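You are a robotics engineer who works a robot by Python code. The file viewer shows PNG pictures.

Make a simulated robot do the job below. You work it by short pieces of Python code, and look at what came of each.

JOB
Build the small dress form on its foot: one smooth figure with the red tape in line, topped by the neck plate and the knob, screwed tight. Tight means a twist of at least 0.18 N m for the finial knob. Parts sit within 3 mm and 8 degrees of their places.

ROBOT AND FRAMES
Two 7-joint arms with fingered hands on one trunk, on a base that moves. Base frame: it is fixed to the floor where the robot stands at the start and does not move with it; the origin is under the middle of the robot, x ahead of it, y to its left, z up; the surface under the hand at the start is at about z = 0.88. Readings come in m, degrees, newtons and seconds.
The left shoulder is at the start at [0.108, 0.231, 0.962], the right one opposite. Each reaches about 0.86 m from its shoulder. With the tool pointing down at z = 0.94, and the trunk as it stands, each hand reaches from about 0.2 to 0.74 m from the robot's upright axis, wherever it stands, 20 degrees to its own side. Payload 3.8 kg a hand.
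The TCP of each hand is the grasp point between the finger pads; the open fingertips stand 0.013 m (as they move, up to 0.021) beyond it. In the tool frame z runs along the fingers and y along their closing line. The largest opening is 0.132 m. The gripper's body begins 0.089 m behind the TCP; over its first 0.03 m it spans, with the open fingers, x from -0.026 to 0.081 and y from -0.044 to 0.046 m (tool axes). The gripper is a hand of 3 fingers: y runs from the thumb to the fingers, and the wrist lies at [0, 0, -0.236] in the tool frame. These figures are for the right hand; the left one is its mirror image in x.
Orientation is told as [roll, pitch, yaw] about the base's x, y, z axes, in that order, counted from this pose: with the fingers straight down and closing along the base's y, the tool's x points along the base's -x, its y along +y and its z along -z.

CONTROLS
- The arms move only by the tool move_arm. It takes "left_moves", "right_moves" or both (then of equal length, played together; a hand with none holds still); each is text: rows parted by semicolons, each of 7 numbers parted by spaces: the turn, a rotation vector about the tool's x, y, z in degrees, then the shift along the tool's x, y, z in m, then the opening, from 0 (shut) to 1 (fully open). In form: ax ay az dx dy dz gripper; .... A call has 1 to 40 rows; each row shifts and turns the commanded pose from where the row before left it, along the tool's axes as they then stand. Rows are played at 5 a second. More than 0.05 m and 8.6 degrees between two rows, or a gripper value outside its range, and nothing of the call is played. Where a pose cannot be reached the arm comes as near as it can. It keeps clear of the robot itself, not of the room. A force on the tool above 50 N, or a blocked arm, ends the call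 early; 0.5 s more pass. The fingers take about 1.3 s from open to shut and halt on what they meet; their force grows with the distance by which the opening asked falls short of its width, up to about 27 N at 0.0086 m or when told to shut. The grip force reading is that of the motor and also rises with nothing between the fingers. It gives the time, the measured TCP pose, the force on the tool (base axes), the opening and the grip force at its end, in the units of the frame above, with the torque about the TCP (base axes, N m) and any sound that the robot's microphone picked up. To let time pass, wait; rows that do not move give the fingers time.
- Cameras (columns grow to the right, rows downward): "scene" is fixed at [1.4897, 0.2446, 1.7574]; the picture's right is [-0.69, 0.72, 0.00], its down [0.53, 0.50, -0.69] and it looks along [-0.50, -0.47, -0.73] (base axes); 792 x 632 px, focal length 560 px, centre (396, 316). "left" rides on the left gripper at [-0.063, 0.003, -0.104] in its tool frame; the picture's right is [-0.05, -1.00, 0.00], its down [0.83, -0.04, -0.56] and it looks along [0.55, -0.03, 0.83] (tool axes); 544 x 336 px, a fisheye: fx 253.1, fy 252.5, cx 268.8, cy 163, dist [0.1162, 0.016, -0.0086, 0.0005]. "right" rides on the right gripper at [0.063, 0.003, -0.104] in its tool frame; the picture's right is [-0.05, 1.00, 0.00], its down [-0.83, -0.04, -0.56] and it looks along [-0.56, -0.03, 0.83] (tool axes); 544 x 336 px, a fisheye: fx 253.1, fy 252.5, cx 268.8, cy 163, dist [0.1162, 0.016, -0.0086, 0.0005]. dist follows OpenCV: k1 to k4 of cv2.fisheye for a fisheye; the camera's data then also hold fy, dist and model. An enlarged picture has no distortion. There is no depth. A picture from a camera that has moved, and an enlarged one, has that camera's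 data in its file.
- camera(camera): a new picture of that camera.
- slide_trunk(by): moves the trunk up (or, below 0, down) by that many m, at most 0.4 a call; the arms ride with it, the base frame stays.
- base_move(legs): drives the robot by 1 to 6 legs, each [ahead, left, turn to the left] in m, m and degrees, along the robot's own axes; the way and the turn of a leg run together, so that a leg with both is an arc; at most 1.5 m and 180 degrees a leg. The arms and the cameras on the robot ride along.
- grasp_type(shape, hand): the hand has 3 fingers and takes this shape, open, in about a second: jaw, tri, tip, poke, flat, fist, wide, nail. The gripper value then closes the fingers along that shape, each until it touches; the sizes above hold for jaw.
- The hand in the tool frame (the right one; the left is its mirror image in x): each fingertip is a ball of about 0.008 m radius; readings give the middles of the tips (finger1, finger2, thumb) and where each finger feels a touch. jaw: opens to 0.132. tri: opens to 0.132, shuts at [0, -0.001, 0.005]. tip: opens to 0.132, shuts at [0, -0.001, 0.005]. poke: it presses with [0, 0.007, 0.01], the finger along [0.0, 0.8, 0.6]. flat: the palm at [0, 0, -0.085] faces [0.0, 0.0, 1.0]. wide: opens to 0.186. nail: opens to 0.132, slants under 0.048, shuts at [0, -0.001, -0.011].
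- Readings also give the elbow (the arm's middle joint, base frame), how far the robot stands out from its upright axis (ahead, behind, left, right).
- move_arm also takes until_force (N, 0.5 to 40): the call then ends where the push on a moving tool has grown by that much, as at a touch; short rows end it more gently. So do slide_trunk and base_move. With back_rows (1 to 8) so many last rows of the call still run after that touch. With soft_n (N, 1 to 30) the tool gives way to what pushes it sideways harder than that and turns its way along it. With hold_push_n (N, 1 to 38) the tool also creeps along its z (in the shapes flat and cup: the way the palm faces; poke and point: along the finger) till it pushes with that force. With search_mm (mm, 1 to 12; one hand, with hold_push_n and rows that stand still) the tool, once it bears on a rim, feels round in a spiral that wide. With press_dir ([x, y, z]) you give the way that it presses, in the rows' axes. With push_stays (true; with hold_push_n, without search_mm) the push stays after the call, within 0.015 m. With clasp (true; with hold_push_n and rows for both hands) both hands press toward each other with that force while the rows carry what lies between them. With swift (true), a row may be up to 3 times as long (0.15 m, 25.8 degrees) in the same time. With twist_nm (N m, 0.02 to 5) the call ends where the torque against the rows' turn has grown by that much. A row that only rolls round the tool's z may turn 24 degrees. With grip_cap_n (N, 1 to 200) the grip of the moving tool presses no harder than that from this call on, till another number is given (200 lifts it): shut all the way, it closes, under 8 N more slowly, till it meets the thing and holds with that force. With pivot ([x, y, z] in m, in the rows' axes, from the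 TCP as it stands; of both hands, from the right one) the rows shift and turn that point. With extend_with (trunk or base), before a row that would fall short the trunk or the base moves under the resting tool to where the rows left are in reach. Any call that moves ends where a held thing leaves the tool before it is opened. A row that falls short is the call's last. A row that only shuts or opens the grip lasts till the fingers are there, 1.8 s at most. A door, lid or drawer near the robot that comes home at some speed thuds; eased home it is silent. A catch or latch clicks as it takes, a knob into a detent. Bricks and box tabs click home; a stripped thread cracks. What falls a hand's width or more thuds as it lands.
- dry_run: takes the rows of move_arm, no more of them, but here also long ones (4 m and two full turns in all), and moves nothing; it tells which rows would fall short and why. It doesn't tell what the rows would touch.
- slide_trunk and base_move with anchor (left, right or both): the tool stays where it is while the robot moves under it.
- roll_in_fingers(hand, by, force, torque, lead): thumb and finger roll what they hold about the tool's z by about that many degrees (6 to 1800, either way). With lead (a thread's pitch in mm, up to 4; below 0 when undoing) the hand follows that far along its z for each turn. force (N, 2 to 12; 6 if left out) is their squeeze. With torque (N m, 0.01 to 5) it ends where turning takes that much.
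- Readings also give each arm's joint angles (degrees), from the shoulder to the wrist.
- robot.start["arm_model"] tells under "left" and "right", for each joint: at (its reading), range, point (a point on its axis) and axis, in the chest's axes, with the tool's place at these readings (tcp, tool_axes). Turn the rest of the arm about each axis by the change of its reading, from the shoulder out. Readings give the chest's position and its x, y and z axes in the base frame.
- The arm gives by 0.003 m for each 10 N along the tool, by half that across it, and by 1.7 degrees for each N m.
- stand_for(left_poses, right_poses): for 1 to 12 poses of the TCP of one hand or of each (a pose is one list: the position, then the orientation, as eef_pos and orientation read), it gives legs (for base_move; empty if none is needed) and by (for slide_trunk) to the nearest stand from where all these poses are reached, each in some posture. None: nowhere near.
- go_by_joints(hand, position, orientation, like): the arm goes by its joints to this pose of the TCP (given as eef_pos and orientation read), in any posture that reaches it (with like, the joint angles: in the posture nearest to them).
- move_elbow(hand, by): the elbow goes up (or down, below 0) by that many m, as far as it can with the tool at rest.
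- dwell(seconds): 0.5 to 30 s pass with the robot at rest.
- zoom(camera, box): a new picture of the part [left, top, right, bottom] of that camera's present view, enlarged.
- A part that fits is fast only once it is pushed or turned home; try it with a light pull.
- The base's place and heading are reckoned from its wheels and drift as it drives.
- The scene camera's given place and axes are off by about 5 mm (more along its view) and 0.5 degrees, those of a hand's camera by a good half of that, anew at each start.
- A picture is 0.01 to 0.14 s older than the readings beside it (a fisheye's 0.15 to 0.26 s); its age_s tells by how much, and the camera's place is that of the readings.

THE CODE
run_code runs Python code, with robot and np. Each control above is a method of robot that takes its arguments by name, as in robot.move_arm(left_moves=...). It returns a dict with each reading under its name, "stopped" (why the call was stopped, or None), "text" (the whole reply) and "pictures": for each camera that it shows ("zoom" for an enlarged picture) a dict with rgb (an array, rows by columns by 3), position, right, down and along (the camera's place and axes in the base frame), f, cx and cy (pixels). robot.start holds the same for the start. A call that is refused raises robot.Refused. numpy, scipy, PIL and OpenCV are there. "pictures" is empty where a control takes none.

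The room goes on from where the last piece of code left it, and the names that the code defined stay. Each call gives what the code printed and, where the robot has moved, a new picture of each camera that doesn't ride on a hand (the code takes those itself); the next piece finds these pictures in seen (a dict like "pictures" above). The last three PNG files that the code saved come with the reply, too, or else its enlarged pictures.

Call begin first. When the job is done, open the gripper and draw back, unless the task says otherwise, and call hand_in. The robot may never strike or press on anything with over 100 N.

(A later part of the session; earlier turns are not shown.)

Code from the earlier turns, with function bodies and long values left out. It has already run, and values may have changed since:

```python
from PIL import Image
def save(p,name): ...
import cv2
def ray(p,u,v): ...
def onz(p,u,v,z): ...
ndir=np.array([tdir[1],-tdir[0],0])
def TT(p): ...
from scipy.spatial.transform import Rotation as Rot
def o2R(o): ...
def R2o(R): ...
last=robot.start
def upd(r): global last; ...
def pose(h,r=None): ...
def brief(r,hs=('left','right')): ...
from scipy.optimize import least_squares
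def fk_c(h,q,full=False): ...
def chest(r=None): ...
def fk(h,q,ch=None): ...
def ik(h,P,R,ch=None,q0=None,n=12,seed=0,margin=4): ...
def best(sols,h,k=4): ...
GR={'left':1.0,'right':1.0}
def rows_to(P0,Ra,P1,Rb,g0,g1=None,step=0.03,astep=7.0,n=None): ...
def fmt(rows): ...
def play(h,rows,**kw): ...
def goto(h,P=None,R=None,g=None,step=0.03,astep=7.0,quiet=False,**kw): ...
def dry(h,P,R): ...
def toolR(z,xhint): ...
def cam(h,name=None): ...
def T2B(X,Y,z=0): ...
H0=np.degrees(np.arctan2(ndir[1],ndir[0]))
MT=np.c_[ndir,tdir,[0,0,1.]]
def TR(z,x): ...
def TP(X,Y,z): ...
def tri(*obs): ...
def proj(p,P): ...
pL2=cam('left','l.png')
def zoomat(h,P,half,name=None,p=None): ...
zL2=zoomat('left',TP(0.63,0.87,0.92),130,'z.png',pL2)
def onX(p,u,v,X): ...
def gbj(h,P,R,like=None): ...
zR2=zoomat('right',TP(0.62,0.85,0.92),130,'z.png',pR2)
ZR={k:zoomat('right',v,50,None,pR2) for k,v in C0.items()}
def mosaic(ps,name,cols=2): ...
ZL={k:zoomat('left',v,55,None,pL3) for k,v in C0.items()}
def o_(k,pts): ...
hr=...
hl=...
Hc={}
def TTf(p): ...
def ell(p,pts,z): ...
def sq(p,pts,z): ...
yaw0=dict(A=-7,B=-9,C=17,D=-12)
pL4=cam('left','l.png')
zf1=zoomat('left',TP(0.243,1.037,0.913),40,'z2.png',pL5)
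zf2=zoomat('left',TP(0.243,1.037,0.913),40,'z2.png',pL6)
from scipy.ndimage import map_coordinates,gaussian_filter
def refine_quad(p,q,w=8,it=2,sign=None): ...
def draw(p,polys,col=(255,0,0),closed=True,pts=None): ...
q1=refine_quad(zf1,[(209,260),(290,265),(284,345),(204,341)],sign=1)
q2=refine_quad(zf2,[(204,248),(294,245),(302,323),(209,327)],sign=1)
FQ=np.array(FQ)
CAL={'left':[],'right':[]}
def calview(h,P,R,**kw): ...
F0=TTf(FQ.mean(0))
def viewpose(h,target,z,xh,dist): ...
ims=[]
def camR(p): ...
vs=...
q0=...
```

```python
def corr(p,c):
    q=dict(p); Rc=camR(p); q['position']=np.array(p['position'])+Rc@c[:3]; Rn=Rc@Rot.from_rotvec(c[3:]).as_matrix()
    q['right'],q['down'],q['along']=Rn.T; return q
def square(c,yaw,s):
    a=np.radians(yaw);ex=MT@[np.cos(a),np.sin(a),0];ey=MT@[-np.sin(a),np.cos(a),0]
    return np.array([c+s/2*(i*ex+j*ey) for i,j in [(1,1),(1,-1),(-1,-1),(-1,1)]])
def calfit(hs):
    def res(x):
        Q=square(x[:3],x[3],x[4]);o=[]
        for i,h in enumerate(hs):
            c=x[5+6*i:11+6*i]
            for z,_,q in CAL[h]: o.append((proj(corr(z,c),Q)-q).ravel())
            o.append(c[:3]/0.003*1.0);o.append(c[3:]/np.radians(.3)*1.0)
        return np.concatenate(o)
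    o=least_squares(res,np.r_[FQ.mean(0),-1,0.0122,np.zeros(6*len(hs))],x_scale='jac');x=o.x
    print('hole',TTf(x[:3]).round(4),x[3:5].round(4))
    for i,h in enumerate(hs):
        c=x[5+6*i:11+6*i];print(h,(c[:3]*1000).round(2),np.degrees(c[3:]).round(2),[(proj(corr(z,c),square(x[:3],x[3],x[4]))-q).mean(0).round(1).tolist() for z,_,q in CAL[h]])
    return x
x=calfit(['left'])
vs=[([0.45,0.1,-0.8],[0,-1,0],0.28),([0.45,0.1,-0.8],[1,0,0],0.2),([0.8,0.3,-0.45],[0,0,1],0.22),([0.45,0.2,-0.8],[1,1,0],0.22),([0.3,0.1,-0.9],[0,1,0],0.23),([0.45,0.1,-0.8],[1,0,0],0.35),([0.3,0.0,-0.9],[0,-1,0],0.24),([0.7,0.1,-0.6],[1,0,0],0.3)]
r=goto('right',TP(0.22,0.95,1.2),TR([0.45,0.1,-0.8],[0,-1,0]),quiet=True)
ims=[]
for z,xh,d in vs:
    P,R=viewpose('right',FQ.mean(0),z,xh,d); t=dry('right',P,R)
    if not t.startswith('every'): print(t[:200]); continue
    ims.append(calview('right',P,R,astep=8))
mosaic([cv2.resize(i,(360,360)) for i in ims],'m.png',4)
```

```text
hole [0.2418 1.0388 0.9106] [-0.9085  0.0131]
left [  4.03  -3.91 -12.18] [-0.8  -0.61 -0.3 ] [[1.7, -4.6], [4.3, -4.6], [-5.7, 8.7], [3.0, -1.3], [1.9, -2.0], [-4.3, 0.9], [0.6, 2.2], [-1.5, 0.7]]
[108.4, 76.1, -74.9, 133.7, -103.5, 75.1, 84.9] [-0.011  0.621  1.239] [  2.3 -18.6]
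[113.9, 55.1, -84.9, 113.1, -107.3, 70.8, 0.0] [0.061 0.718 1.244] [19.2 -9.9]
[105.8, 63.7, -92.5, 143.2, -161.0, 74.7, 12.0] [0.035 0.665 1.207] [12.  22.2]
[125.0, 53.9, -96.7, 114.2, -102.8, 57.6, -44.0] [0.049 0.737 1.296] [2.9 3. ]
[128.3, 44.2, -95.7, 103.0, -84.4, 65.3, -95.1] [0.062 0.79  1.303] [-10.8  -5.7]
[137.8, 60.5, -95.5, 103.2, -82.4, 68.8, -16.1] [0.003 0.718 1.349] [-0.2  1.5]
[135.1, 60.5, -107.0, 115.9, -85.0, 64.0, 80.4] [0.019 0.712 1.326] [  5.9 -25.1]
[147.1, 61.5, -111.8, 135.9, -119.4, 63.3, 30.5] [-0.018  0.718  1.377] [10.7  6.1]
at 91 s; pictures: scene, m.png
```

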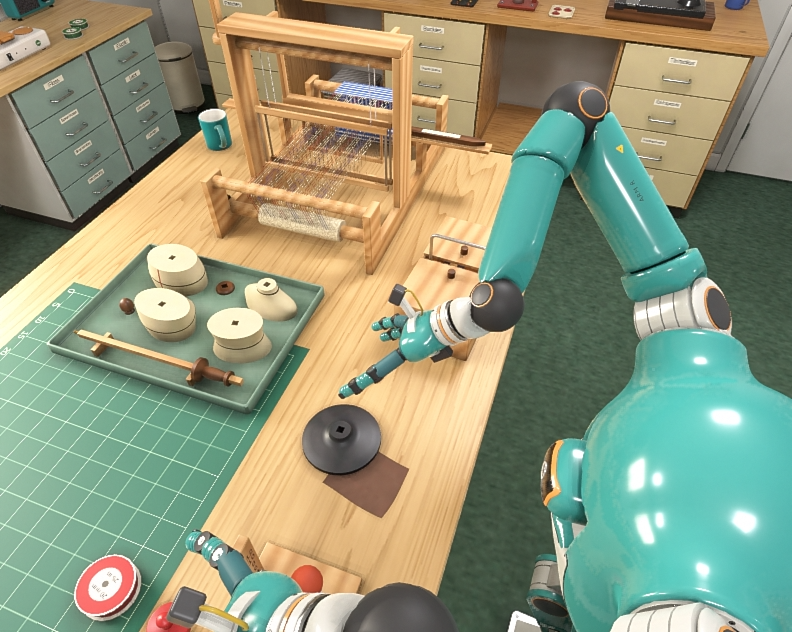

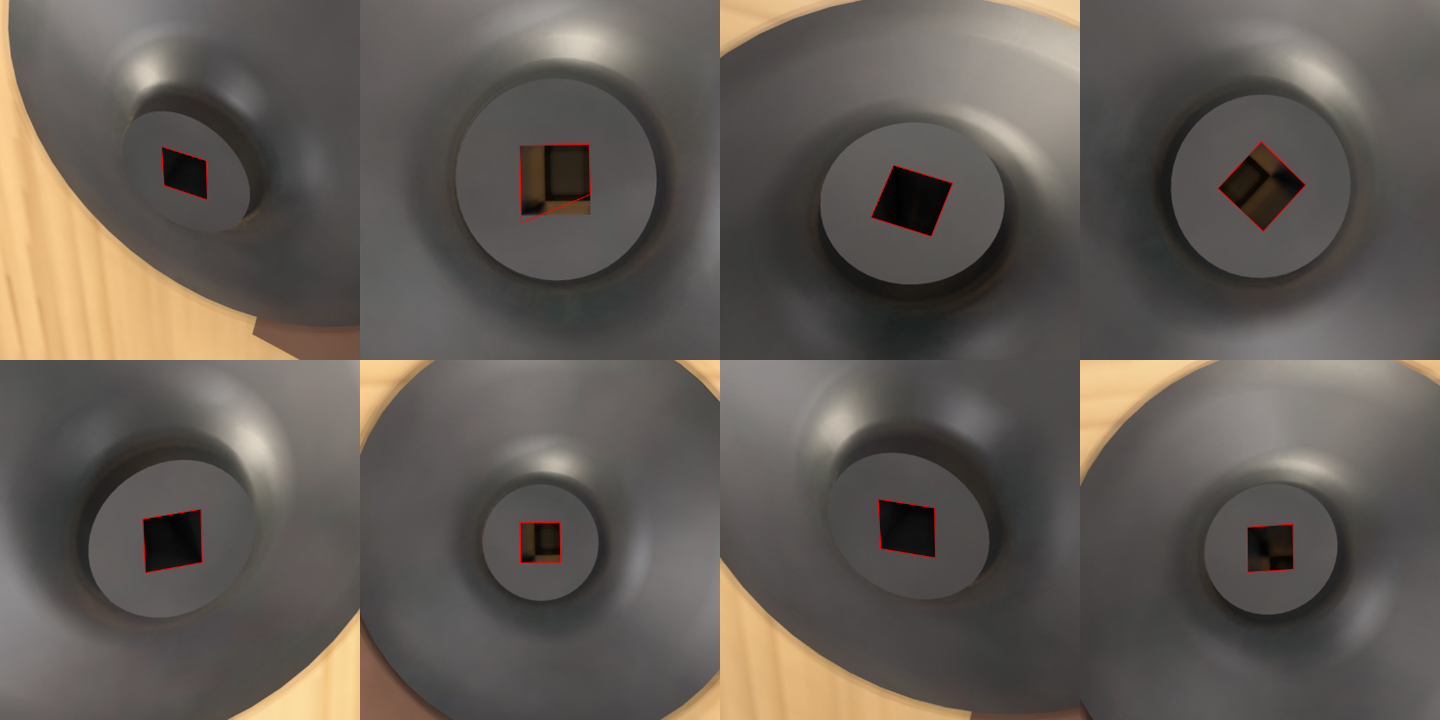

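```python
z,ps,q=CAL['right'][1]; 
c=q.mean(0); q=np.array([[243 if a<c[0] else 348,219 if b<c[1] else 323] for a,b in q],float); CAL['right'][1]=(z,ps,refine_quad(z,q,w=5,sign=1))
MNT={}
for h in CAL:
    MNT[h]=(np.mean([R.T@(z['position']-P) for z,(P,R),q in CAL[h]],0),Rot.from_matrix([R.T@camR(z) for z,(P,R),q in CAL[h]]).mean().as_matrix()); print(h,MNT[h][0].round(4),MNT[h][1].T.round(4))
def blend(z,ps,h,w):
    P,R=ps; q=dict(z); q['position']=(1-w)*np.array(z['position'])+w*(P+R@MNT[h][0])
    Rn=Rot.from_matrix([camR(z),R@MNT[h][1]]).mean([1-w+1e-9,w+1e-9]).as_matrix(); q['right'],q['down'],q['along']=Rn.T; return q
def calfit2(w,sp=0.0005):
    hs=['left','right']; V={h:[(blend(z,ps,h,w),q) for z,ps,q in CAL[h]] for h in hs}
    def res(x,show=False):
        Q=square(x[:3],x[3],x[4]);o=[]
        for i,h in enumerate(hs):
            c=x[5+6*i:11+6*i];E=[]
            for z,q in V[h]:
                e=proj(corr(z,c),Q)-q; m=e.mean(0); d=np.linalg.norm(z['position']-x[:3]); mm=m*d/z['f']; E.append(mm*1000)
                o.append(mm/np.hypot(sp,d*np.radians(.08)));o.append((e-m).ravel()/0.4)
            o.append(c[:3]/0.003);o.append(c[3:]/np.radians(.3))
            if show: print(h,(c[:3]*1000).round(2),np.degrees(c[3:]).round(2),'rms mm',np.sqrt(np.mean(np.square(E))).round(2))
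        return np.concatenate(o)
    o=least_squares(res,np.r_[FQ.mean(0),-1,0.0122,np.zeros(12)],x_scale='jac');x=o.x
    print('w',w,'hole',TTf(x[:3]).round(4),x[3:5].round(4),'cost',round(o.cost,1)); res(x,True)
    print((np.sqrt(np.diag(np.linalg.inv(o.jac.T@o.jac)))*1000).round(2))
    return x
for w in (0,0.5,1): x=calfit2(w)
```

```text
left [-0.0629  0.0036 -0.1035] [[-5.180e-02 -9.987e-01  3.000e-04]
 [ 8.307e-01 -4.320e-02 -5.551e-01]
 [ 5.544e-01 -2.850e-02  8.318e-01]]
right [ 0.0628  0.0024 -0.1049] [[-0.0525  0.9986  0.    ]
 [-0.8305 -0.0436 -0.5554]
 [-0.5546 -0.0292  0.8316]]
w 0 hole [0.241  1.0393 0.9117] [-1.1533  0.0124] cost 35.8
left [ 1.36 -0.74 -0.33] [-0.24 -0.08  0.01] rms mm 0.73
right [-0.18 -0.11  3.78] [ 0.23  0.22 -0.2 ] rms mm 0.62
[2.2000e-01 2.9000e-01 5.0000e-01 1.8221e+02 6.0000e-02 6.8000e-01
 6.9000e-01 1.2700e+00 2.6100e+00 2.5900e+00 3.1800e+00 6.4000e-01
 6.7000e-01 1.2400e+00 2.5500e+00 2.5200e+00 3.1800e+00]
w 0.5 hole [0.2412 1.039  0.9121] [-1.1161  0.0124] cost 20.5
left [ 1.7  -0.35 -0.58] [-0.14 -0.1  -0.02] rms mm 0.47
right [ 0.3  -0.61  3.51] [ 0.14  0.14 -0.22] rms mm 0.37
[2.2000e-01 2.9000e-01 5.0000e-01 1.8221e+02 6.0000e-02 6.8000e-01
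 6.9000e-01 1.2700e+00 2.6100e+00 2.5900e+00 3.1800e+00 6.4000e-01
 6.7000e-01 1.2400e+00 2.5500e+00 2.5300e+00 3.1800e+00]
w 1 hole [0.2414 1.0387 0.9124] [-1.0791  0.0125] cost 22.5
left [ 2.03  0.03 -1.03] [-0.03 -0.11 -0.04] rms mm 0.43
right [ 0.8  -1.1   3.04] [ 0.05  0.06 -0.23] rms mm 0.44
[2.2000e-01 2.9000e-01 5.0000e-01 1.8219e+02 6.0000e-02 6.8000e-01
 6.9000e-01 1.2700e+00 2.6100e+00 2.5900e+00 3.1800e+00 6.4000e-01
 6.8000e-01 1.2400e+00 2.5600e+00 2.5400e+00 3.1800e+00]
at 91 s; pictures: none, as the robot has not moved
```

```python
x=calfit2(0.6); CC={'left':x[5:11],'right':x[11:17]}; FOOT=x[:3].copy(); FYAW=x[3]
def fixp(p,h): return corr(blend(p,pose(h),h,0.6),CC[h])
def toolcam(p,h):
    q=dict(p); q['position']=MNT[h][0]; q['right'],q['down'],q['along']=MNT[h][1].T; return corr(q,CC[h])
def look(h,P=None,half=60,name=None):
    p=fixp(cam(h),h)
    if P is not None:
        u,v=proj(p,P)[0]; 
        l=int(np.clip(u-half,0,544-2*half)); t=int(np.clip(v-half,0,336-2*half))
        p=fixp(robot.zoom(camera=h,box=[l,t,l+2*half,t+2*half])['pictures']['zoom'],h)
    if name: save(p,name)
    return p
print([cam('left')['position'] for i in range(2)])
def base(): 
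    b=last['robot x, y, heading']; return np.array([b[0],b[1],0.]),b[2]
def Rz(a): return Rot.from_euler('z',a,degrees=True).as_matrix()
b,hd=base(); c,Rc=chest(); CH=(Rz(-hd)@(c-b),Rz(-hd)@Rc); print(CH)
def chest_at(X,Y,turn): return TP(X,Y,0)+Rz(H0+turn)@CH[0],Rz(H0+turn)@CH[1]
def tilt(az,el):
    a,e=np.radians([az,el]); return [np.cos(a)*np.cos(e),np.sin(a)*np.cos(e),-np.sin(e)]
def SR(h,az,el):
    a,e=np.radians([az,el]); up=np.array([np.cos(a)*np.sin(e),np.sin(a)*np.sin(e),np.cos(e)]); return TR(tilt(az,el),-up if h=='left' else up)
for st in [(-0.23,0.9,-40),(-0.23,0.95,-60),(-0.23,1.0,-80)]:
    ch=chest_at(*st); print(st)
    for el in (90,80): print(' pole',el,best(ik('left',TP(0.595,1.005,0.912),SR('left',0,el),ch,q0=[120,20,-80,30,-90,80,-30],n=3),'left',2))
for st in [(-0.22,0.8,-70),(-0.22,0.87,-90),(-0.22,0.9,-105)]:
    ch=chest_at(*st); print(st)
    for n,P,az,el in [('A',(0.753,0.779,0.925),-7,35),('A',(0.753,0.779,0.925),-7,45),('knob',(0.804,0.88,0.907),0,25),('knob',(0.804,0.88,0.907),0,35),('plate',(0.641,0.77,0.89),0,90),('plate',(0.641,0.77,0.89),0,80)]:
        print(' ',n,el,best(ik('left',TP(*P),SR('left',az,el),ch,q0=[120,20,-80,30,-90,80,-30],n=4),'left',2))
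```

```text
w 0.6 hole [0.2412 1.0389 0.9121] [-1.1087  0.0124] cost 19.5
left [ 1.76 -0.27 -0.66] [-0.12 -0.1  -0.02] rms mm 0.44
right [ 0.4  -0.71  3.43] [ 0.12  0.12 -0.22] rms mm 0.35
[2.2000e-01 2.9000e-01 5.0000e-01 1.8221e+02 6.0000e-02 6.8000e-01
 6.9000e-01 1.2700e+00 2.6100e+00 2.5900e+00 3.1800e+00 6.4000e-01
 6.7000e-01 1.2400e+00 2.5500e+00 2.5300e+00 3.1800e+00]
[array([1.5101, 0.0612, 1.361 ]), array([1.5101, 0.0612, 1.361 ])]
(array([9.86951492e-03, 5.31672100e-04, 1.14780000e+00]), array([[ 0.95871363, -0.00522418,  0.28437917],
       [ 0.0049872 ,  0.99997746,  0.00145868],
       [-0.2844    ,  0.        ,  0.9587    ]]))
(-0.23, 0.9, -40)
 pole 90 [('FAIL', np.float64(0.002), np.float64(2.1), array([ 91.,  61., -80.,  11., -78.,  86., -81.]))]
 pole 80 [array([ 88.,  78., -82.,  47., -80.,  73., -61.]), array([  65.,   60.,   -4.,   46., -138.,   97.,  -69.])]
(-0.23, 0.95, -60)
 pole 90 [array([  37.,   82.,    2.,   45., -110.,   99.,  -65.]), array([  87.,   98., -103.,   47.,  -55.,   75.,  -69.])]
 pole 80 [array([  21.,   76.,   23.,   64., -121.,   98.,  -58.]), array([ 101.,  107., -115.,   66.,  -66.,   61.,  -56.])]
(-0.23, 1.0, -80)
 pole 90 [array([ -23.,   80.,   50.,   52., -101.,   96.,  -62.]), array([  90.,  119., -128.,   53.,  -40.,   67.,  -75.])]
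 pole 80 [array([  74.,  126., -112.,   71.,  -48.,   51.,  -64.]), array([ -20.,   68.,   61.,   70., -120.,   98.,  -56.])]
(-0.22, 0.8, -70)
  A 35 [array([   7.,   65.,   38.,   67., -152.,   53.,  -57.]), array([-14.,  93.,   6.,  65.,  49., -32., 161.])]
  A 45 [array([  87.,  106., -120.,   59.,  -81.,   20.,  -43.]), array([  13.,   70.,   35.,   58., -142.,   61.,  -64.])]
  knob 25 [array([ -5.,  79.,  12.,  49.,  28., -25., 159.]), array([   4.,   65.,   37.,   50., -159.,   32.,  -51.])]
  knob 35 [array([ 18.,  98., -54.,  43., -90.,  13., -35.]), array([  3.,  92., -21.,  42.,  75., -21., 141.])]
  plate 90 [array([ 64.,  86., -74.,  14., -61.,  84., -77.]), array([  55.,   81.,  -14.,   14., -113.,   91.,  -77.])]
  plate 80 [array([  91.,  103., -119.,   52.,  -52.,   58.,  -62.]), array([  22.,   75.,   28.,   51., -129.,   95.,  -61.])]
(-0.22, 0.87, -90)
  A 35 [array([  53.,  116., -122.,   68.,   -9.,   -9.,  -89.]), array([ -15.,   55.,   65.,   69., -154.,   55.,  -59.])]
  A 45 [array([-32.,  70.,  52.,  59.,  55., -51., 128.]), array([  69.,  116., -134.,   58.,  -16.,    9.,  -85.])]
  knob 25 [array([  38.,   97., -143.,   51.,  -29.,  -22.,  -31.]), array([ -20.,   56.,   62.,   52., -158.,   32.,  -50.])]
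  knob 35 [array([  20.,  100., -120.,   44.,  -85.,  -15.,   17.]), array([ -21.,   63.,   62.,   44., -142.,   40.,  -62.])]
  plate 90 [array([  27.,   98., -102.,   19.,    3.,   79.,  -85.]), array([ -2.,  88.,  22.,  17., -94.,  89., -74.])]
  plate 80 [array([  80.,  116., -135.,   52.,  -25.,   52.,  -74.]), array([  -8.,   68.,   66.,   53., -136.,   98.,  -63.])]
(-0.22, 0.9, -105)
  A 35 [array([  27.,  104., -143.,   62.,  -56.,  -27.,   -0.]), array([ -29.,   46.,   80.,   64., -149.,   51.,  -63.])]
  A 45 [array([ -31.,   54.,   81.,   53., -140.,   58.,  -70.]), array([ -26.,  105.,  -87.,   53.,   84.,   27., -144.])]
  knob 25 [array([  -6.,   85., -130.,   41.,  -33.,  -26.,    3.]), array([-44.,  54.,  51.,  41.,  35., -19., 149.])]
  knob 35 [array([ -18.,   85., -116.,   31.,  -74.,  -26.,   39.]), array([ -30.,   56.,   86.,   31., -140.,   36.,  -79.])]
  plate 90 [('FAIL', np.float64(0.002), np.float64(2.2), array([-23.,  89., -92.,  11.,  42.,  82., -89.]))]
  plate 80 [array([ -25.,  106.,  -87.,   47.,   43.,   59., -102.]), array([  18.,  103., -141.,   45.,   54.,   63., -106.])]
at 91 s; pictures: none, as the robot has not moved
```

```python
r=goto('right',TP(0.25,0.85,1.25),SR('right',0,40),quiet=True)
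P=TP(-0.02,1.5,1.12);R=TR([0.2,0.05,-0.95],[0,-1,0])
print(dry('left',P,R))
r=goto('left',P,R)
pU=look('left',name='l.png')
```

```text
every row is in reach
left fingertips at the last pose, as now bent (base frame): [[1.473, 0.303, 1.097], [1.451, 0.293, 1.096], [1.521, 0.165, 1.128]]
t 95.9 stopped None
  left [1.49, 0.2331, 1.1181] [-12.4, -2.9, 25.0] F [0.4, -0.1, -0.8] T [0.0, 0.0, 0.04] w 0.132 gf 0.1 q [137.6, 131.3, -82.5, 135.2, -66.4, 106.5, 35.2]
at 96 s; pictures: scene, l.png
```

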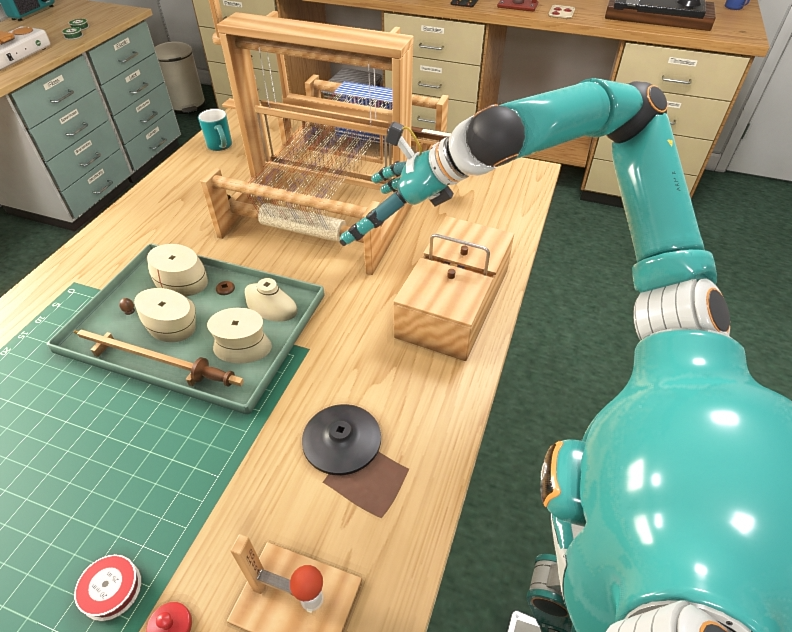

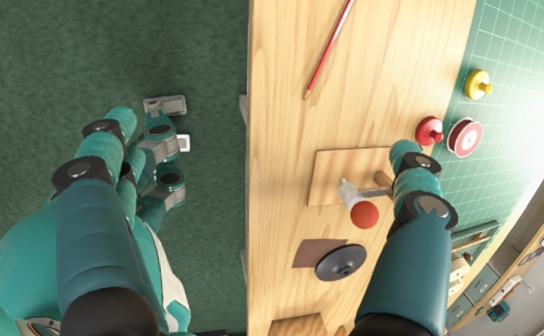

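```python
print(TT(pU['position']))
for n,(u,v,z) in dict(run1=(239,97,.03),run2=(240,250,.03),edge=(249,100,.88),edge2=(248,300,.88),toe=(186,104,.02),toe2=(190,143,.02),heel=(143,103,0.02),knee=(180,148,.45),knee2=(186,190,.45),pelvis=(172,280,.85)).items(): print(n,TT(onz(pU,u,v,z)))
print(TT(base()[0]))
def report(h,P,R,ch=None,q0=None):
    s=ik(h,P,R,ch,q0=q0 if q0 is not None else last[h+'_joint angles'],n=1)[0]; pts=fk(h,s[2],ch)[2]
    print(' err',round(s[0],3),round(s[1],1),s[2].round(0),'sh',TT(pts[1]),'el',TT(pts[3]),'wr',TT(pts[5])); return s[2]
for st in [(-0.24,0.8,55),(-0.24,0.85,65),(-0.25,0.85,65)]:
    ch=chest_at(*st);print(st)
    q=report('right',TP(0.753,0.779,0.922),SR('right',-7,40),ch,q0=[90,90,-90,60,-90,30,0])
    q=report('right',TP(0.753,0.779,1.05),SR('right',-7,40),ch,q0=q)
    q=report('right',TP(0.5,0.85,1.1),SR('right',10,50),ch,q0=q)
```

```text
[-0.044  1.558  1.222]
run1 [0.09 1.21 0.03]
run2 [0.082 0.109 0.03 ]
edge [0.008 1.453 0.88 ]
edge2 [0.008 0.932 0.88 ]
toe [-0.166  1.182  0.02 ]
toe2 [-0.165  0.972  0.02 ]
heel [-0.369  1.199  0.02 ]
knee [-0.157  1.166  0.45 ]
knee2 [-0.158  0.991  0.45 ]
pelvis [-0.172  1.018  0.85 ]
[-0.281  1.086  0.   ]
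(-0.24, 0.8, 55)
 err 0.0 0.0 [  84.   82. -102.   42. -104.   35.  -24.] sh [-0.015  0.709  1.153] el [0.309 0.695 1.164] wr [0.573 0.801 1.074]
 err 0.0 0.0 [  97.   89.  -95.   44. -105.   48.  -37.] sh [-0.015  0.711  1.157] el [0.301 0.677 1.216] wr [0.573 0.801 1.202]
 err 0.0 0.0 [ 103.  115.  -78.  111. -108.   76.  -22.] sh [-0.016  0.711  1.159] el [0.244 0.545 1.258] wr [0.35  0.824 1.281]
(-0.24, 0.85, 65)
 err 0.0 0.0 [  75.  101. -110.   53.  -98.   23.  -19.] sh [-0.002  0.798  1.15 ] el [0.311 0.734 1.201] wr [0.573 0.801 1.074]
 err 0.0 0.0 [ 84. 111. -94.  55. -97.  41. -38.] sh [-0.002  0.799  1.153] el [0.294 0.701 1.239] wr [0.573 0.801 1.202]
 err 0.0 0.0 [ 84. 143. -74. 117. -98.  61. -28.] sh [-0.002  0.8    1.153] el [0.181 0.578 1.301] wr [0.35  0.824 1.281]
(-0.25, 0.85, 65)
 err 0.0 0.0 [  72.   99. -108.   48.  -90.   23.  -26.] sh [-0.012  0.797  1.15 ] el [0.304 0.743 1.191] wr [0.573 0.801 1.074]
 err 0.0 0.0 [ 83. 108. -94.  50. -94.  40. -42.] sh [-0.012  0.799  1.153] el [0.289 0.713 1.233] wr [0.573 0.801 1.202]
 err 0.0 0.0 [ 83. 142. -74. 115. -97.  59. -29.] sh [-0.012  0.799  1.153] el [0.175 0.582 1.303] wr [0.35  0.824 1.281]
at 96 s; pictures: none, as the robot has not moved
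```

```python
def drive(X,Y,turn,order='turn'):
    b,hd=base(); dh=(H0+turn-hd+180)%360-180; d=TP(X,Y,0)-b; legs=[]
    if order=='turn':
        if abs(dh)>0.7: legs.append([0,0,float(dh)]); hd+=dh
        v=Rz(-hd)@d
        if np.linalg.norm(d)>0.004: legs.append([float(v[0]),float(v[1]),0])
    else:
        v=Rz(-hd)@d
        if np.linalg.norm(d)>0.004: legs.append([float(v[0]),float(v[1]),0])
        if abs(dh)>0.7: legs.append([0,0,float(dh)])
    r=upd(robot.base_move(legs=legs)); b,hd=base(); print('base',TT(b),round(hd-H0,1),r['stopped'],r.get('sound')); return r
r=goto('left',TP(0.12,1.38,1.2),SR('left',0,50),quiet=True)
r=drive(-0.25,0.84,60); brief(r)
```

```text
base [-0.251  0.84   0.   ] 61.1 None None
t 104.3 stopped None
  left [1.2184, 0.4338, 1.1981] [0.3, -39.5, -4.6] F [-1.5, 0.4, -1.7] T [-0.01, -0.02, 0.03] w 0.132 gf 0.0 q [135.6, 107.3, -74.6, 134.3, -80.8, 86.0, -31.6]
  right [1.3069, -0.1037, 1.2495] [0.5, 49.9, 176.2] F [-0.5, 0.4, -0.6] T [0.04, -0.03, 0.0] w 0.132 gf 0.1 q [151.0, 86.3, -99.5, 116.4, -94.7, 72.0, -27.1]
at 104 s; pictures: scene
```

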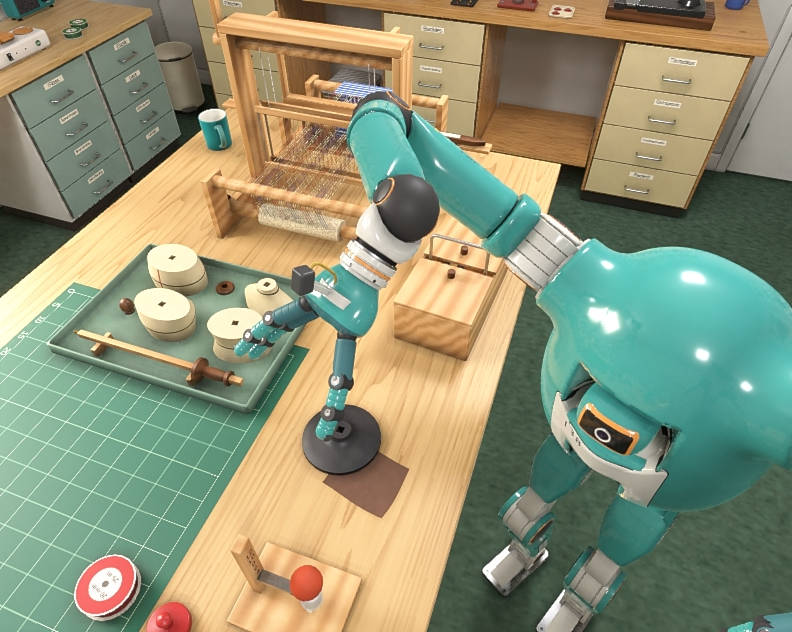

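```python
def el(h='right'): print('  elbow',TT(np.array(last[h+'_elbow'])),'tcp',TTf(pose(h)[0]).round(4))
print(dry('right',TP(0.56,0.9,1.15),SR('right',10,45)))
r=goto('right',TP(0.56,0.9,1.15),SR('right',10,45)); el()
print(dry('right',TP(0.70,0.785,1.03),SR('right',-7,42)))
r=goto('right',TP(0.70,0.785,1.03),SR('right',-7,42)); el()
pA=look('right',name='r.png')
zA=look('right',TP(0.753,0.779,0.93),75,'z.png')
```

```text
every row is in reach
right fingertips at the last pose, as now bent (base frame): [[1.131, -0.594, 1.155], [1.122, -0.58, 1.138], [1.249, -0.502, 1.147]]
t 108.1 stopped None
  right [1.1851, -0.5433, 1.1516] [-0.5, 45.0, 124.5] F [0.1, 0.1, -1.0] T [-0.01, -0.02, 0.0] w 0.132 gf 0.1 q [142.1, 119.9, -108.8, 97.6, -114.7, 79.6, -35.6]
  elbow [0.259 0.624 1.231] tcp [0.5612 0.9016 1.1516]
every row is in reach
right fingertips at the last pose, as now bent (base frame): [[1.068, -0.75, 1.035], [1.063, -0.734, 1.017], [1.208, -0.698, 1.026]]
t 110.3 stopped None
  right [1.1364, -0.7172, 1.029] [0.3, 48.1, 107.2] F [1.1, -0.4, 0.6] T [0.02, -0.01, 0.0] w 0.132 gf 0.0 q [121.9, 111.7, -125.1, 69.4, -112.0, 48.3, -25.2]
  elbow [0.272 0.657 1.24 ] tcp [0.6994 0.7854 1.029 ]
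at 110 s; pictures: scene, r.png, z.png
```

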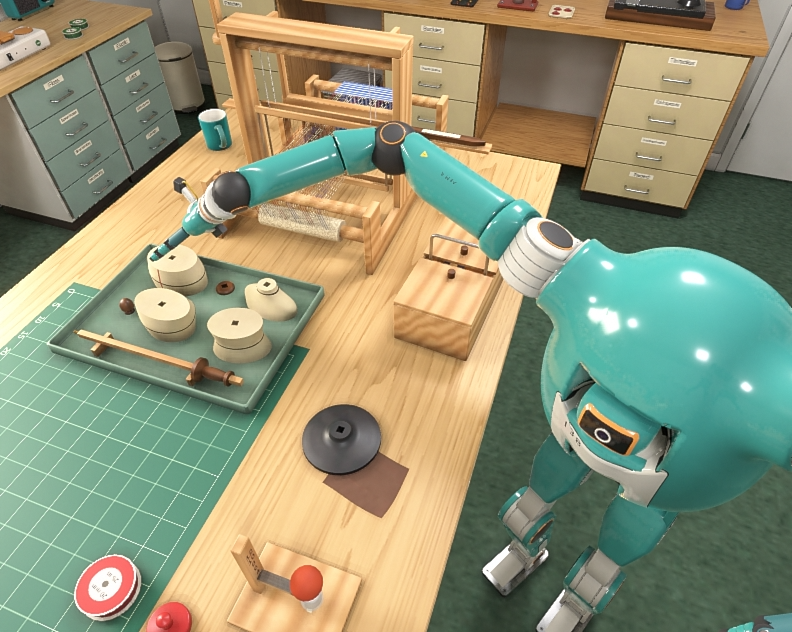

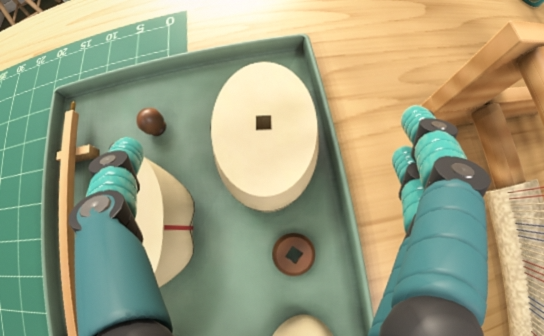

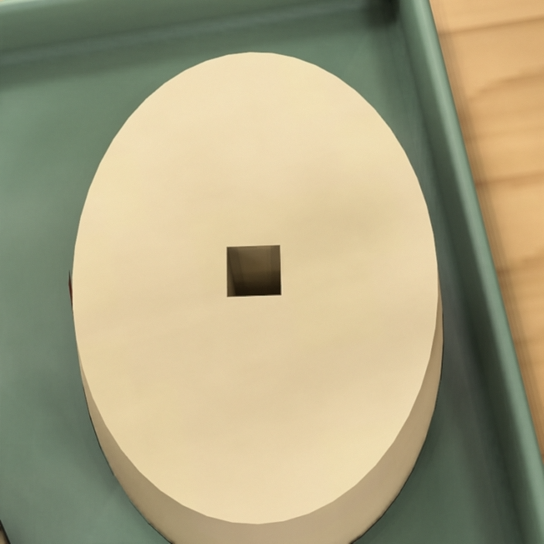

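```python
qa=refine_quad(zA,[(226,246),(280,245),(281,295),(227,297)],w=5,sign=1)
print(sq(zA,qa,0.953))
HA=onz(zA,*qa.mean(0),0.953)
r=goto('right',TP(0.655,0.792,1.0),SR('right',-7,30)); el()
zA2=look('right',HA,75)
Q=np.array([onz(zA,*p,0.953) for p in qa])
qb=refine_quad(zA2,proj(zA2,Q),w=12,it=3,sign=1)
Image.fromarray(draw(zA2,[qb])).save('z.png')
Q=np.array([tri((zA,*a),(zA2,*b))[0] for a,b in zip(qa,qb)]); print(np.array([TTf(x) for x in Q]).round(4))
HA=Q.mean(0);print(sq(zA,qa,HA[2]),sq(zA2,qb,HA[2]))
print(ell(zA,[(255,52),(180,75),(115,140),(82,220),(73,290),(85,380),(125,460),(190,510),(255,523),(330,500),(395,435),(430,350),(438,280),(425,190),(385,115),(320,66)],HA[2]))
pA2=look('right',name='r.png')
for n,(u,v,z) in dict(rim=(335,150,.905),rim2=(320,90,.905),Bbust=(194,210,.92),Btop=(163,215,.953),Btip=(143,158,.953),knob=(151,121,.907),plate=(294,254,.894)).items(): print(n,TT(onz(pA,u,v,z)))
```

```text
(array([0.7481, 0.7841]), array([12.9, 12.8, 12.7, 12.8]), -8.2)
t 111.2 stopped None
  right [1.1237, -0.6756, 0.9999] [0.1, 59.9, 107.5] F [0.4, -0.4, 0.2] T [-0.01, 0.03, -0.01] w 0.132 gf 0.2 q [111.9, 118.3, -122.0, 92.5, -144.4, 51.0, 8.3]
  elbow [0.255 0.62  1.234] tcp [0.6562 0.791  0.9999]
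[[0.7569 0.7902 0.9498]
 [0.7551 0.7772 0.9499]
 [0.7423 0.7792 0.9497]
 [0.7441 0.7919 0.9497]]
(array([0.7496, 0.7841]), array([13.2, 13. , 12.9, 13. ]), -8.2) (array([0.7497, 0.7852]), array([12.9, 13.1, 12.9, 13. ]), -8.1)
[749.5 783.8  88.3 122.2  79.6]
rim [0.728 0.718 0.905]
rim2 [0.797 0.718 0.905]
Bbust [0.691 0.858 0.92 ]
Btop [0.686 0.874 0.953]
Btip [0.736 0.889 0.953]
knob [0.794 0.903 0.907]
plate [0.637 0.776 0.894]
at 111 s; pictures: scene, z.png, r.png
```

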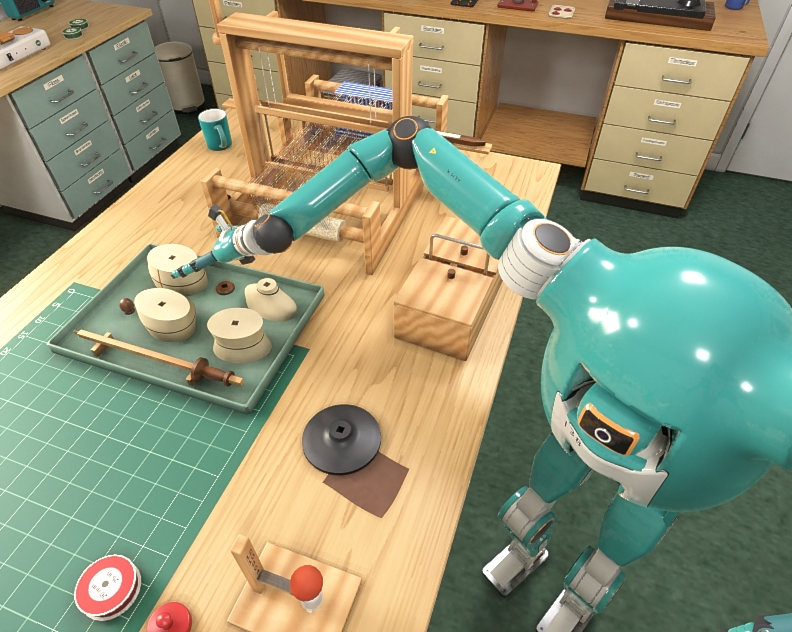

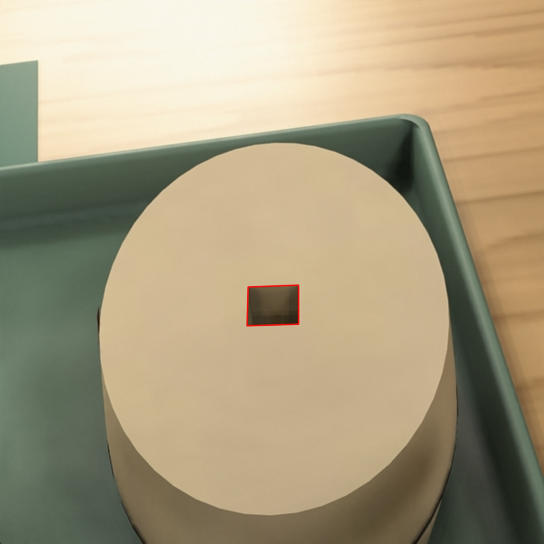

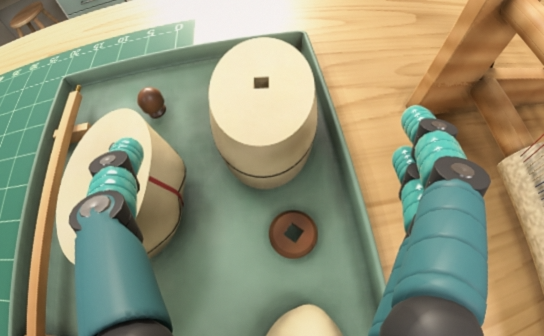

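```python
def onplane(p,u,v,P,n):
    o,d=ray(p,u,v); return o+d*((P-o)@n)/(d@n)
def prof(p,pts,k,hq):
    zt=Hc[k][2]; c=onz(p,*np.mean(hq,0),zt); a=np.radians(yaw0[k]); n=MT@[np.cos(a),np.sin(a),0]; f=MT@[-np.sin(a),np.cos(a),0]
    print(k,[(round(abs((x-c)@f)*1000),round((x[2]-zt)*1000)) for x in [onplane(p,u,v,c,n) for u,v in pts]])
prof(ZL['A'],[(179,246),(166,288),(153,334)],'A',hl['A'])
prof(ZR['B'],o_('B',[(778,228),(820,207),(850,195),(868,191),(900,194),(932,201)]),'B',o_('B',hr['B']))
prof(ZR['C'],o_('C',[(222,774),(260,763),(296,752),(330,727),(370,700)]),'C',o_('C',hr['C']))
prof(ZR['D'],o_('D',[(797,783),(818,777),(850,760),(890,738),(930,713),(970,689)]),'D',o_('D',hr['D']))
print(TT(onplane(pA2,180,194,TP(0.683,0.913,0.95),MT@[np.cos(-.16),np.sin(-.16),0])))
for u,v in [(97,315),(457,415)]: print((TTf(onz(zA2,u,v,0.915))-TTf(HA)).round(4))
```

```text
A [(44, 1), (47, -16), (50, -36)]
B [(41, 0), (47, -15), (50, -26), (50, -34), (47, -50), (41, -68)]
C [(40, -3), (37, -21), (36, -39), (39, -55), (42, -76)]
D [(18, -2), (19, -12), (22, -23), (27, -37), (34, -50), (40, -64)]
[0.675 0.864 0.917]
[ 0.04    0.0528 -0.0348]
[-0.0167 -0.0477 -0.0348]
at 111 s; pictures: none, as the robot has not moved
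```

```python
print(TT(tri((zL2,292,99),(zR2,132,24))[0]),TT(tri((zL2,32,147),(zR2,93,308))[0]),TT(tri((pA,304,36),(zA2,421,119))[0]))
print(TT(tri((pL4,246,196),(pL2,243,322))[0]))
hA=TTf(HA)
Rg=SR('right',-8.2,45); Pg=TP(hA[0],hA[1],0.929)-Rg[:,2]*0.004
print(dry('right',Pg,Rg))
r=goto('right',Pg+[0,0,0.06]-0.02*ndir,Rg,g=0.9); el()
look('right',name='r.png');print(r['right_fingertips'])
```

```text
[0.871 0.709 0.911] [0.883 1.043 0.906] [0.872 0.718 0.907]
[0.426 1.047 0.914]
every row is in reach
right fingertips at the last pose, as now bent (base frame): [[1.087, -0.791, 0.937], [1.082, -0.775, 0.92], [1.228, -0.74, 0.929]]
t 112.3 stopped None
  right [1.1451, -0.7398, 0.9914] [-0.2, 45.1, 106.4] F [0.5, -0.3, 0.3] T [-0.01, 0.0, 0.03] w 0.1171 gf 0.1 q [105.9, 102.4, -122.5, 55.6, -93.3, 39.3, -33.0]
  elbow [0.29  0.702 1.234] tcp [0.7235 0.784  0.9914]
[[0.0115, 0.0633, 0.0071], [-0.012, 0.063, 0.0069], [-0.0005, -0.0626, 0.0056]]
at 112 s; pictures: scene, r.png
```

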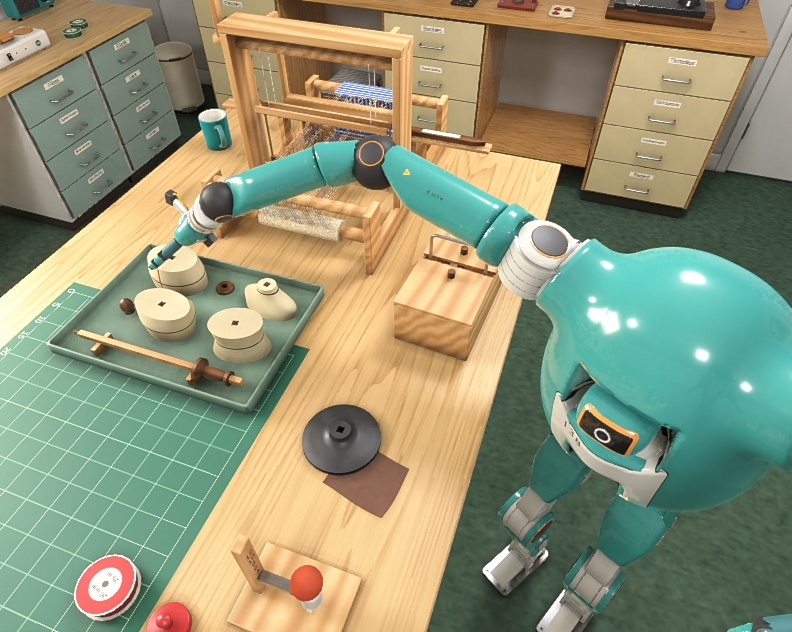

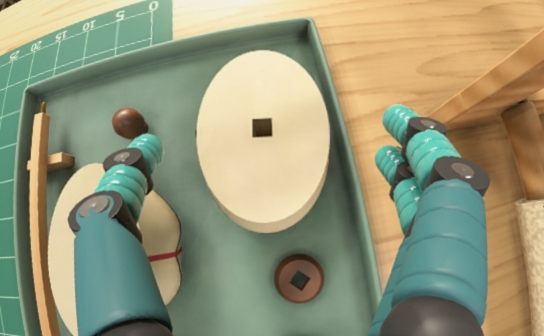

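```python
def grip(h,g,n=1,**kw):
    r=play(h,[[0,0,0,0,0,0,g]]*n,**kw); GR[h]=g; brief(r,(h,)); print('  tips',r[h+'_fingertips'],{k:v for k,v in r.items() if 'touch' in k or 'sound' in k}); return r
Pg=TP(hA[0],hA[1],0.9305)-Rg[:,2]*0.006
r=goto('right',Pg,Rg,step=0.01,until_force=4); el()
look('right',name='r.png')
```

```text
t 115.2 stopped None
  right [1.1566, -0.7606, 0.9345] [-0.2, 45.0, 105.8] F [0.1, 1.4, -0.1] T [0.0, 0.05, 0.05] w 0.1165 gf 0.1 q [89.6, 92.2, -121.1, 42.2, -76.2, 30.9, -39.1]
  elbow [0.305 0.744 1.193] tcp [0.7472 0.7858 0.9345]
at 115 s; pictures: scene, r.png
```

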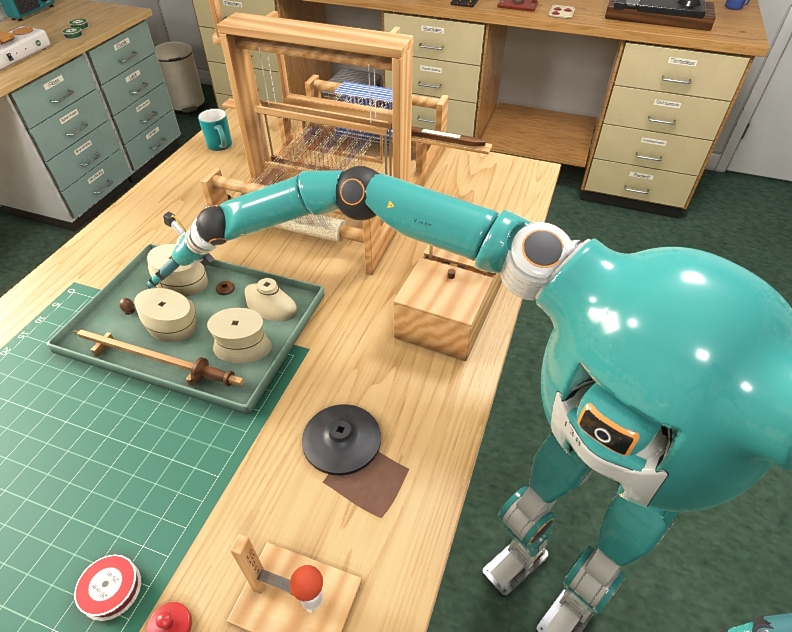

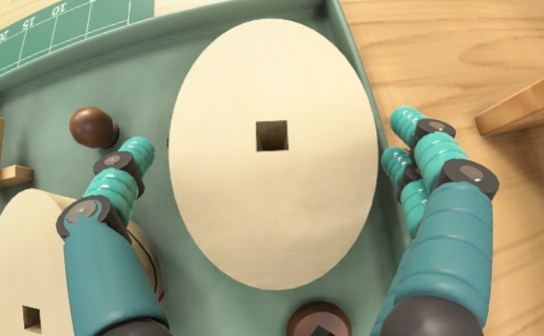

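```python
r=upd(robot.dwell(seconds=1.0)); print(r['text'])
r=grip('right',0.0,grip_cap_n=15)
print(r['text'])
look('right',name='r.png');
```

```text
t: 116.2
left_eef_pos: [1.2191, 0.4343, 1.1982]
left_orientation: [0.3, -39.4, -4.6]
left_wrist_force: [0.6, -0.2, -0.3]
left_mean force: [0.24, 0.02, -0.06]
left_ft_torque: [0.0, 0.01, 0.01]
left_grip_width: 0.132
left_gripper_force: 0.1
left_shape: jaw
left_fingertips: [[-0.0116, 0.0732, 0.0047], [0.0129, 0.0739, 0.0047], [-0.0004, -0.0758, 0.0038]]
left_joint angles: [135.6, 107.3, -74.6, 134.3, -80.8, 86.0, -31.6]
left_elbow: [0.9423, 0.6927, 1.2783]
right_eef_pos: [1.1565, -0.7605, 0.9346]
right_orientation: [-0.2, 45.0, 105.8]
right_wrist_force: [-0.2, -0.7, 0.8]
right_mean force: [-0.19, -0.15, 0.28]
right_ft_torque: [0.02, 0.0, 0.03]
right_grip_width: 0.1165
right_gripper_force: 0.0
right_shape: jaw
right_fingertips: [[0.0115, 0.0666, 0.0053], [-0.0116, 0.0675, 0.0041], [0.0, -0.068, 0.0037]]
right_joint angles: [89.7, 92.2, -121.1, 42.3, -76.3, 30.9, -39.1]
right_elbow: [0.9358, -0.3754, 1.1931]
trunk travel left (down, up): [-0.442, 0.04]
robot x, y, heading: [0.793, 0.1708, -4.5]
stands out: [0.51, 0.28, 0.604, 0.949]
chest position: [0.8073, 0.1701, 1.1475]
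chest axes: [[0.9542, -0.0725, -0.2902], [0.0758, 0.9971, 0.0], [0.2893, -0.022, 0.957]]
t 118.3 stopped None
  right [1.1561, -0.7606, 0.9349] [-0.2, 45.0, 105.8] F [-0.4, -0.1, 0.2] T [0.03, -0.01, 0.0] w 0.0877 gf 15.2 q [89.7, 92.3, -121.1, 42.3, -76.3, 30.9, -39.1]
  tips [[0.0112, 0.0491, 0.0053], [-0.012, 0.0526, 0.006], [0.0005, -0.0543, 0.0045]] {'right_touch': [[0.0097, 0.045, 0.0053], [-0.0124, 0.047, 0.0063], [-0.0008, -0.0482, 0.0051]]}
t: 118.3
left_eef_pos: [1.2191, 0.4343, 1.1981]
left_orientation: [0.3, -39.4, -4.6]
left_wrist_force: [0.9, 0.1, 0.3]
left_mean force: [0.01, -0.04, -0.17]
left_ft_torque: [0.0, -0.02, 0.0]
left_grip_width: 0.132
left_gripper_force: 0.1
left_shape: jaw
left_fingertips: [[-0.0116, 0.0732, 0.0047], [0.0129, 0.0739, 0.0047], [-0.0004, -0.0758, 0.0038]]
left_joint angles: [135.6, 107.3, -74.6, 134.3, -80.8, 86.0, -31.6]
left_elbow: [0.9423, 0.6927, 1.2783]
right_eef_pos: [1.1561, -0.7606, 0.9349]
right_orientation: [-0.2, 45.0, 105.8]
right_wrist_force: [-0.4, -0.1, 0.2]
right_mean force: [-0.14, 0.13, -0.07]
right_ft_torque: [0.03, -0.01, 0.0]
right_grip_width: 0.0877
right_gripper_force: 15.2
right_shape: jaw
right_fingertips: [[0.0112, 0.0491, 0.0053], [-0.012, 0.0526, 0.006], [0.0005, -0.0543, 0.0045]]
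right_touch: [[0.0097, 0.045, 0.0053], [-0.0124, 0.047, 0.0063], [-0.0008, -0.0482, 0.0051]]
right_joint angles: [89.7, 92.3, -121.1, 42.3, -76.3, 30.9, -39.1]
right_elbow: [0.9358, -0.3754, 1.1931]
right joints allow a turn about the tool's z of: [210.0, -130.0]
trunk travel left (down, up): [-0.442, 0.04]
robot x, y, heading: [0.793, 0.1708, -4.6]
stands out: [0.496, 0.28, 0.604, 0.943]
chest position: [0.8072, 0.1701, 1.1475]
chest axes: [[0.9543, -0.0726, -0.2901], [0.0759, 0.9971, 0.0], [0.2892, -0.022, 0.957]]
at 118 s; pictures: scene, r.png
```

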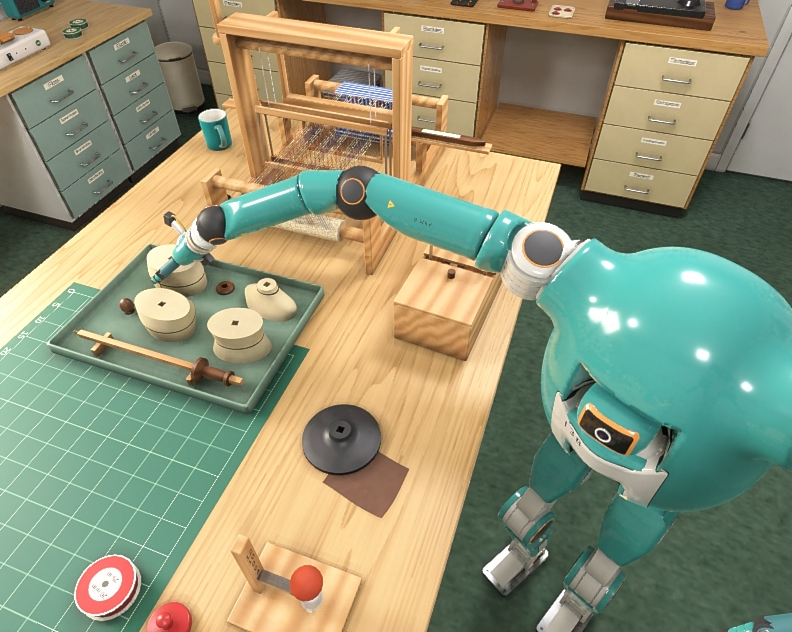

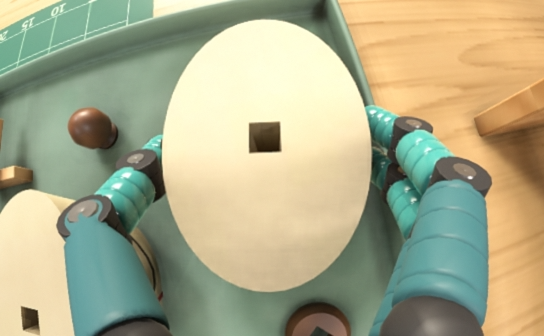

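```python
def up(h,dz,**kw): return goto(h,pose(h)[0]+[0,0,dz],**kw)
def mf(h='right',s=2.0):
    r=upd(robot.dwell(seconds=s)); print('  meanF',(MT.T@np.array(r[h+'_mean force'])).round(2),'T',(MT.T@np.array(r[h+'_ft_torque'])).round(2),r.get(h+'_touch')); return r
r=up('right',0.03,step=0.008); mf()
look('right',name='r.png');
```

```text
t 119.7 stopped None
  right [1.1548, -0.7599, 0.9653] [-0.1, 45.0, 105.9] F [-0.5, 0.1, -1.0] T [0.01, 0.02, 0.02] w 0.0853 gf 14.8 q [94.6, 94.9, -120.2, 43.7, -79.6, 34.7, -40.4]
  meanF [ 0.07 -0.01 -1.03] T [-0.02  0.01 -0.02] [[0.0099, 0.0443, 0.0054], [-0.0125, 0.0456, 0.0064], [-0.001, -0.0487, 0.0053]]
at 122 s; pictures: scene, r.png
```

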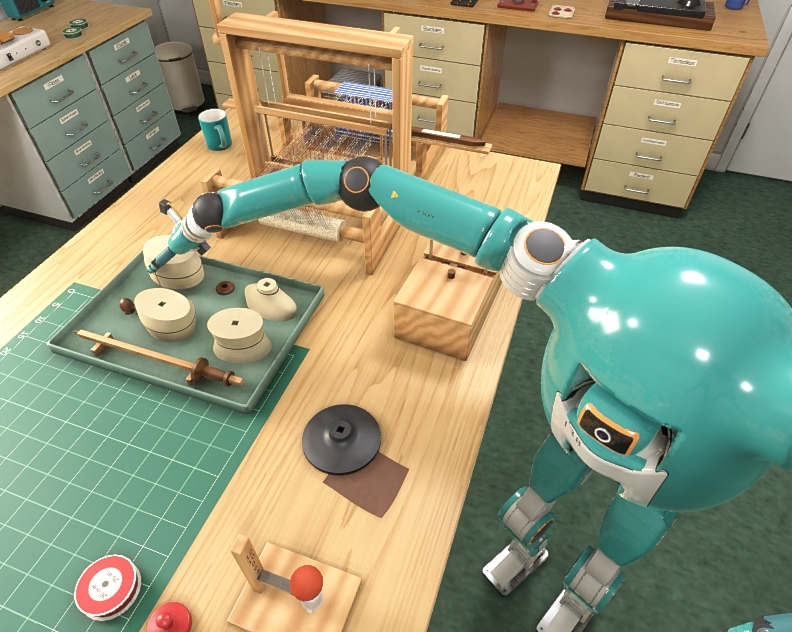

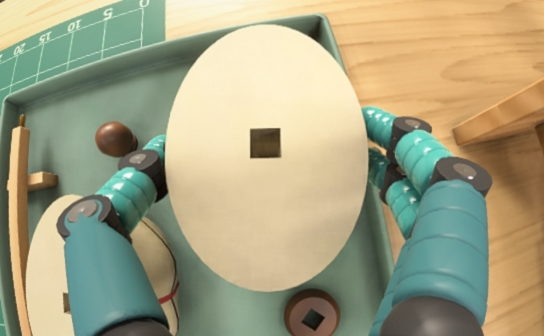

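```python
r=up('right',0.13,quiet=True)
r=goto('right',TP(0.5,0.95,1.18),SR('right',25,45),quiet=True); el()
r=goto('right',TP(0.25,1.2,1.2),SR('right',60,45)); el()
look('right',name='r.png')
r=drive(-0.28,1.15,0,order='move'); brief(r); el()
```

```text
elbow [0.255 0.622 1.239] tcp [0.5011 0.9512 1.1811]
t 128.9 stopped None
  right [1.3285, -0.1338, 1.1991] [-0.4, 45.1, 174.1] F [0.5, -0.1, -1.2] T [0.03, 0.0, 0.02] w 0.0849 gf 15.0 q [140.0, 87.8, -95.4, 114.3, -95.9, 70.7, -30.0]
  elbow [0.266 0.779 1.318] tcp [0.2476 1.2015 1.1991]
base [-0.279  1.148  0.   ] 1.4 None None
t 133.6 stopped None
  left [1.5031, 0.0886, 1.1972] [0.2, -39.4, -64.5] F [0.0, -0.4, -0.3] T [0.03, 0.02, 0.01] w 0.132 gf 0.1 q [135.8, 107.2, -74.4, 134.2, -80.7, 86.3, -31.6]
  right [1.0655, -0.2905, 1.1958] [-0.6, 45.1, 114.3] F [-0.4, 0.0, -1.9] T [0.01, -0.01, -0.02] w 0.0849 gf 14.5 q [139.9, 88.0, -95.4, 114.4, -96.0, 70.5, -30.0]
  elbow [-0.072  0.667  1.319] tcp [0.2815 0.8972 1.1958]
at 134 s; pictures: scene, r.png
```

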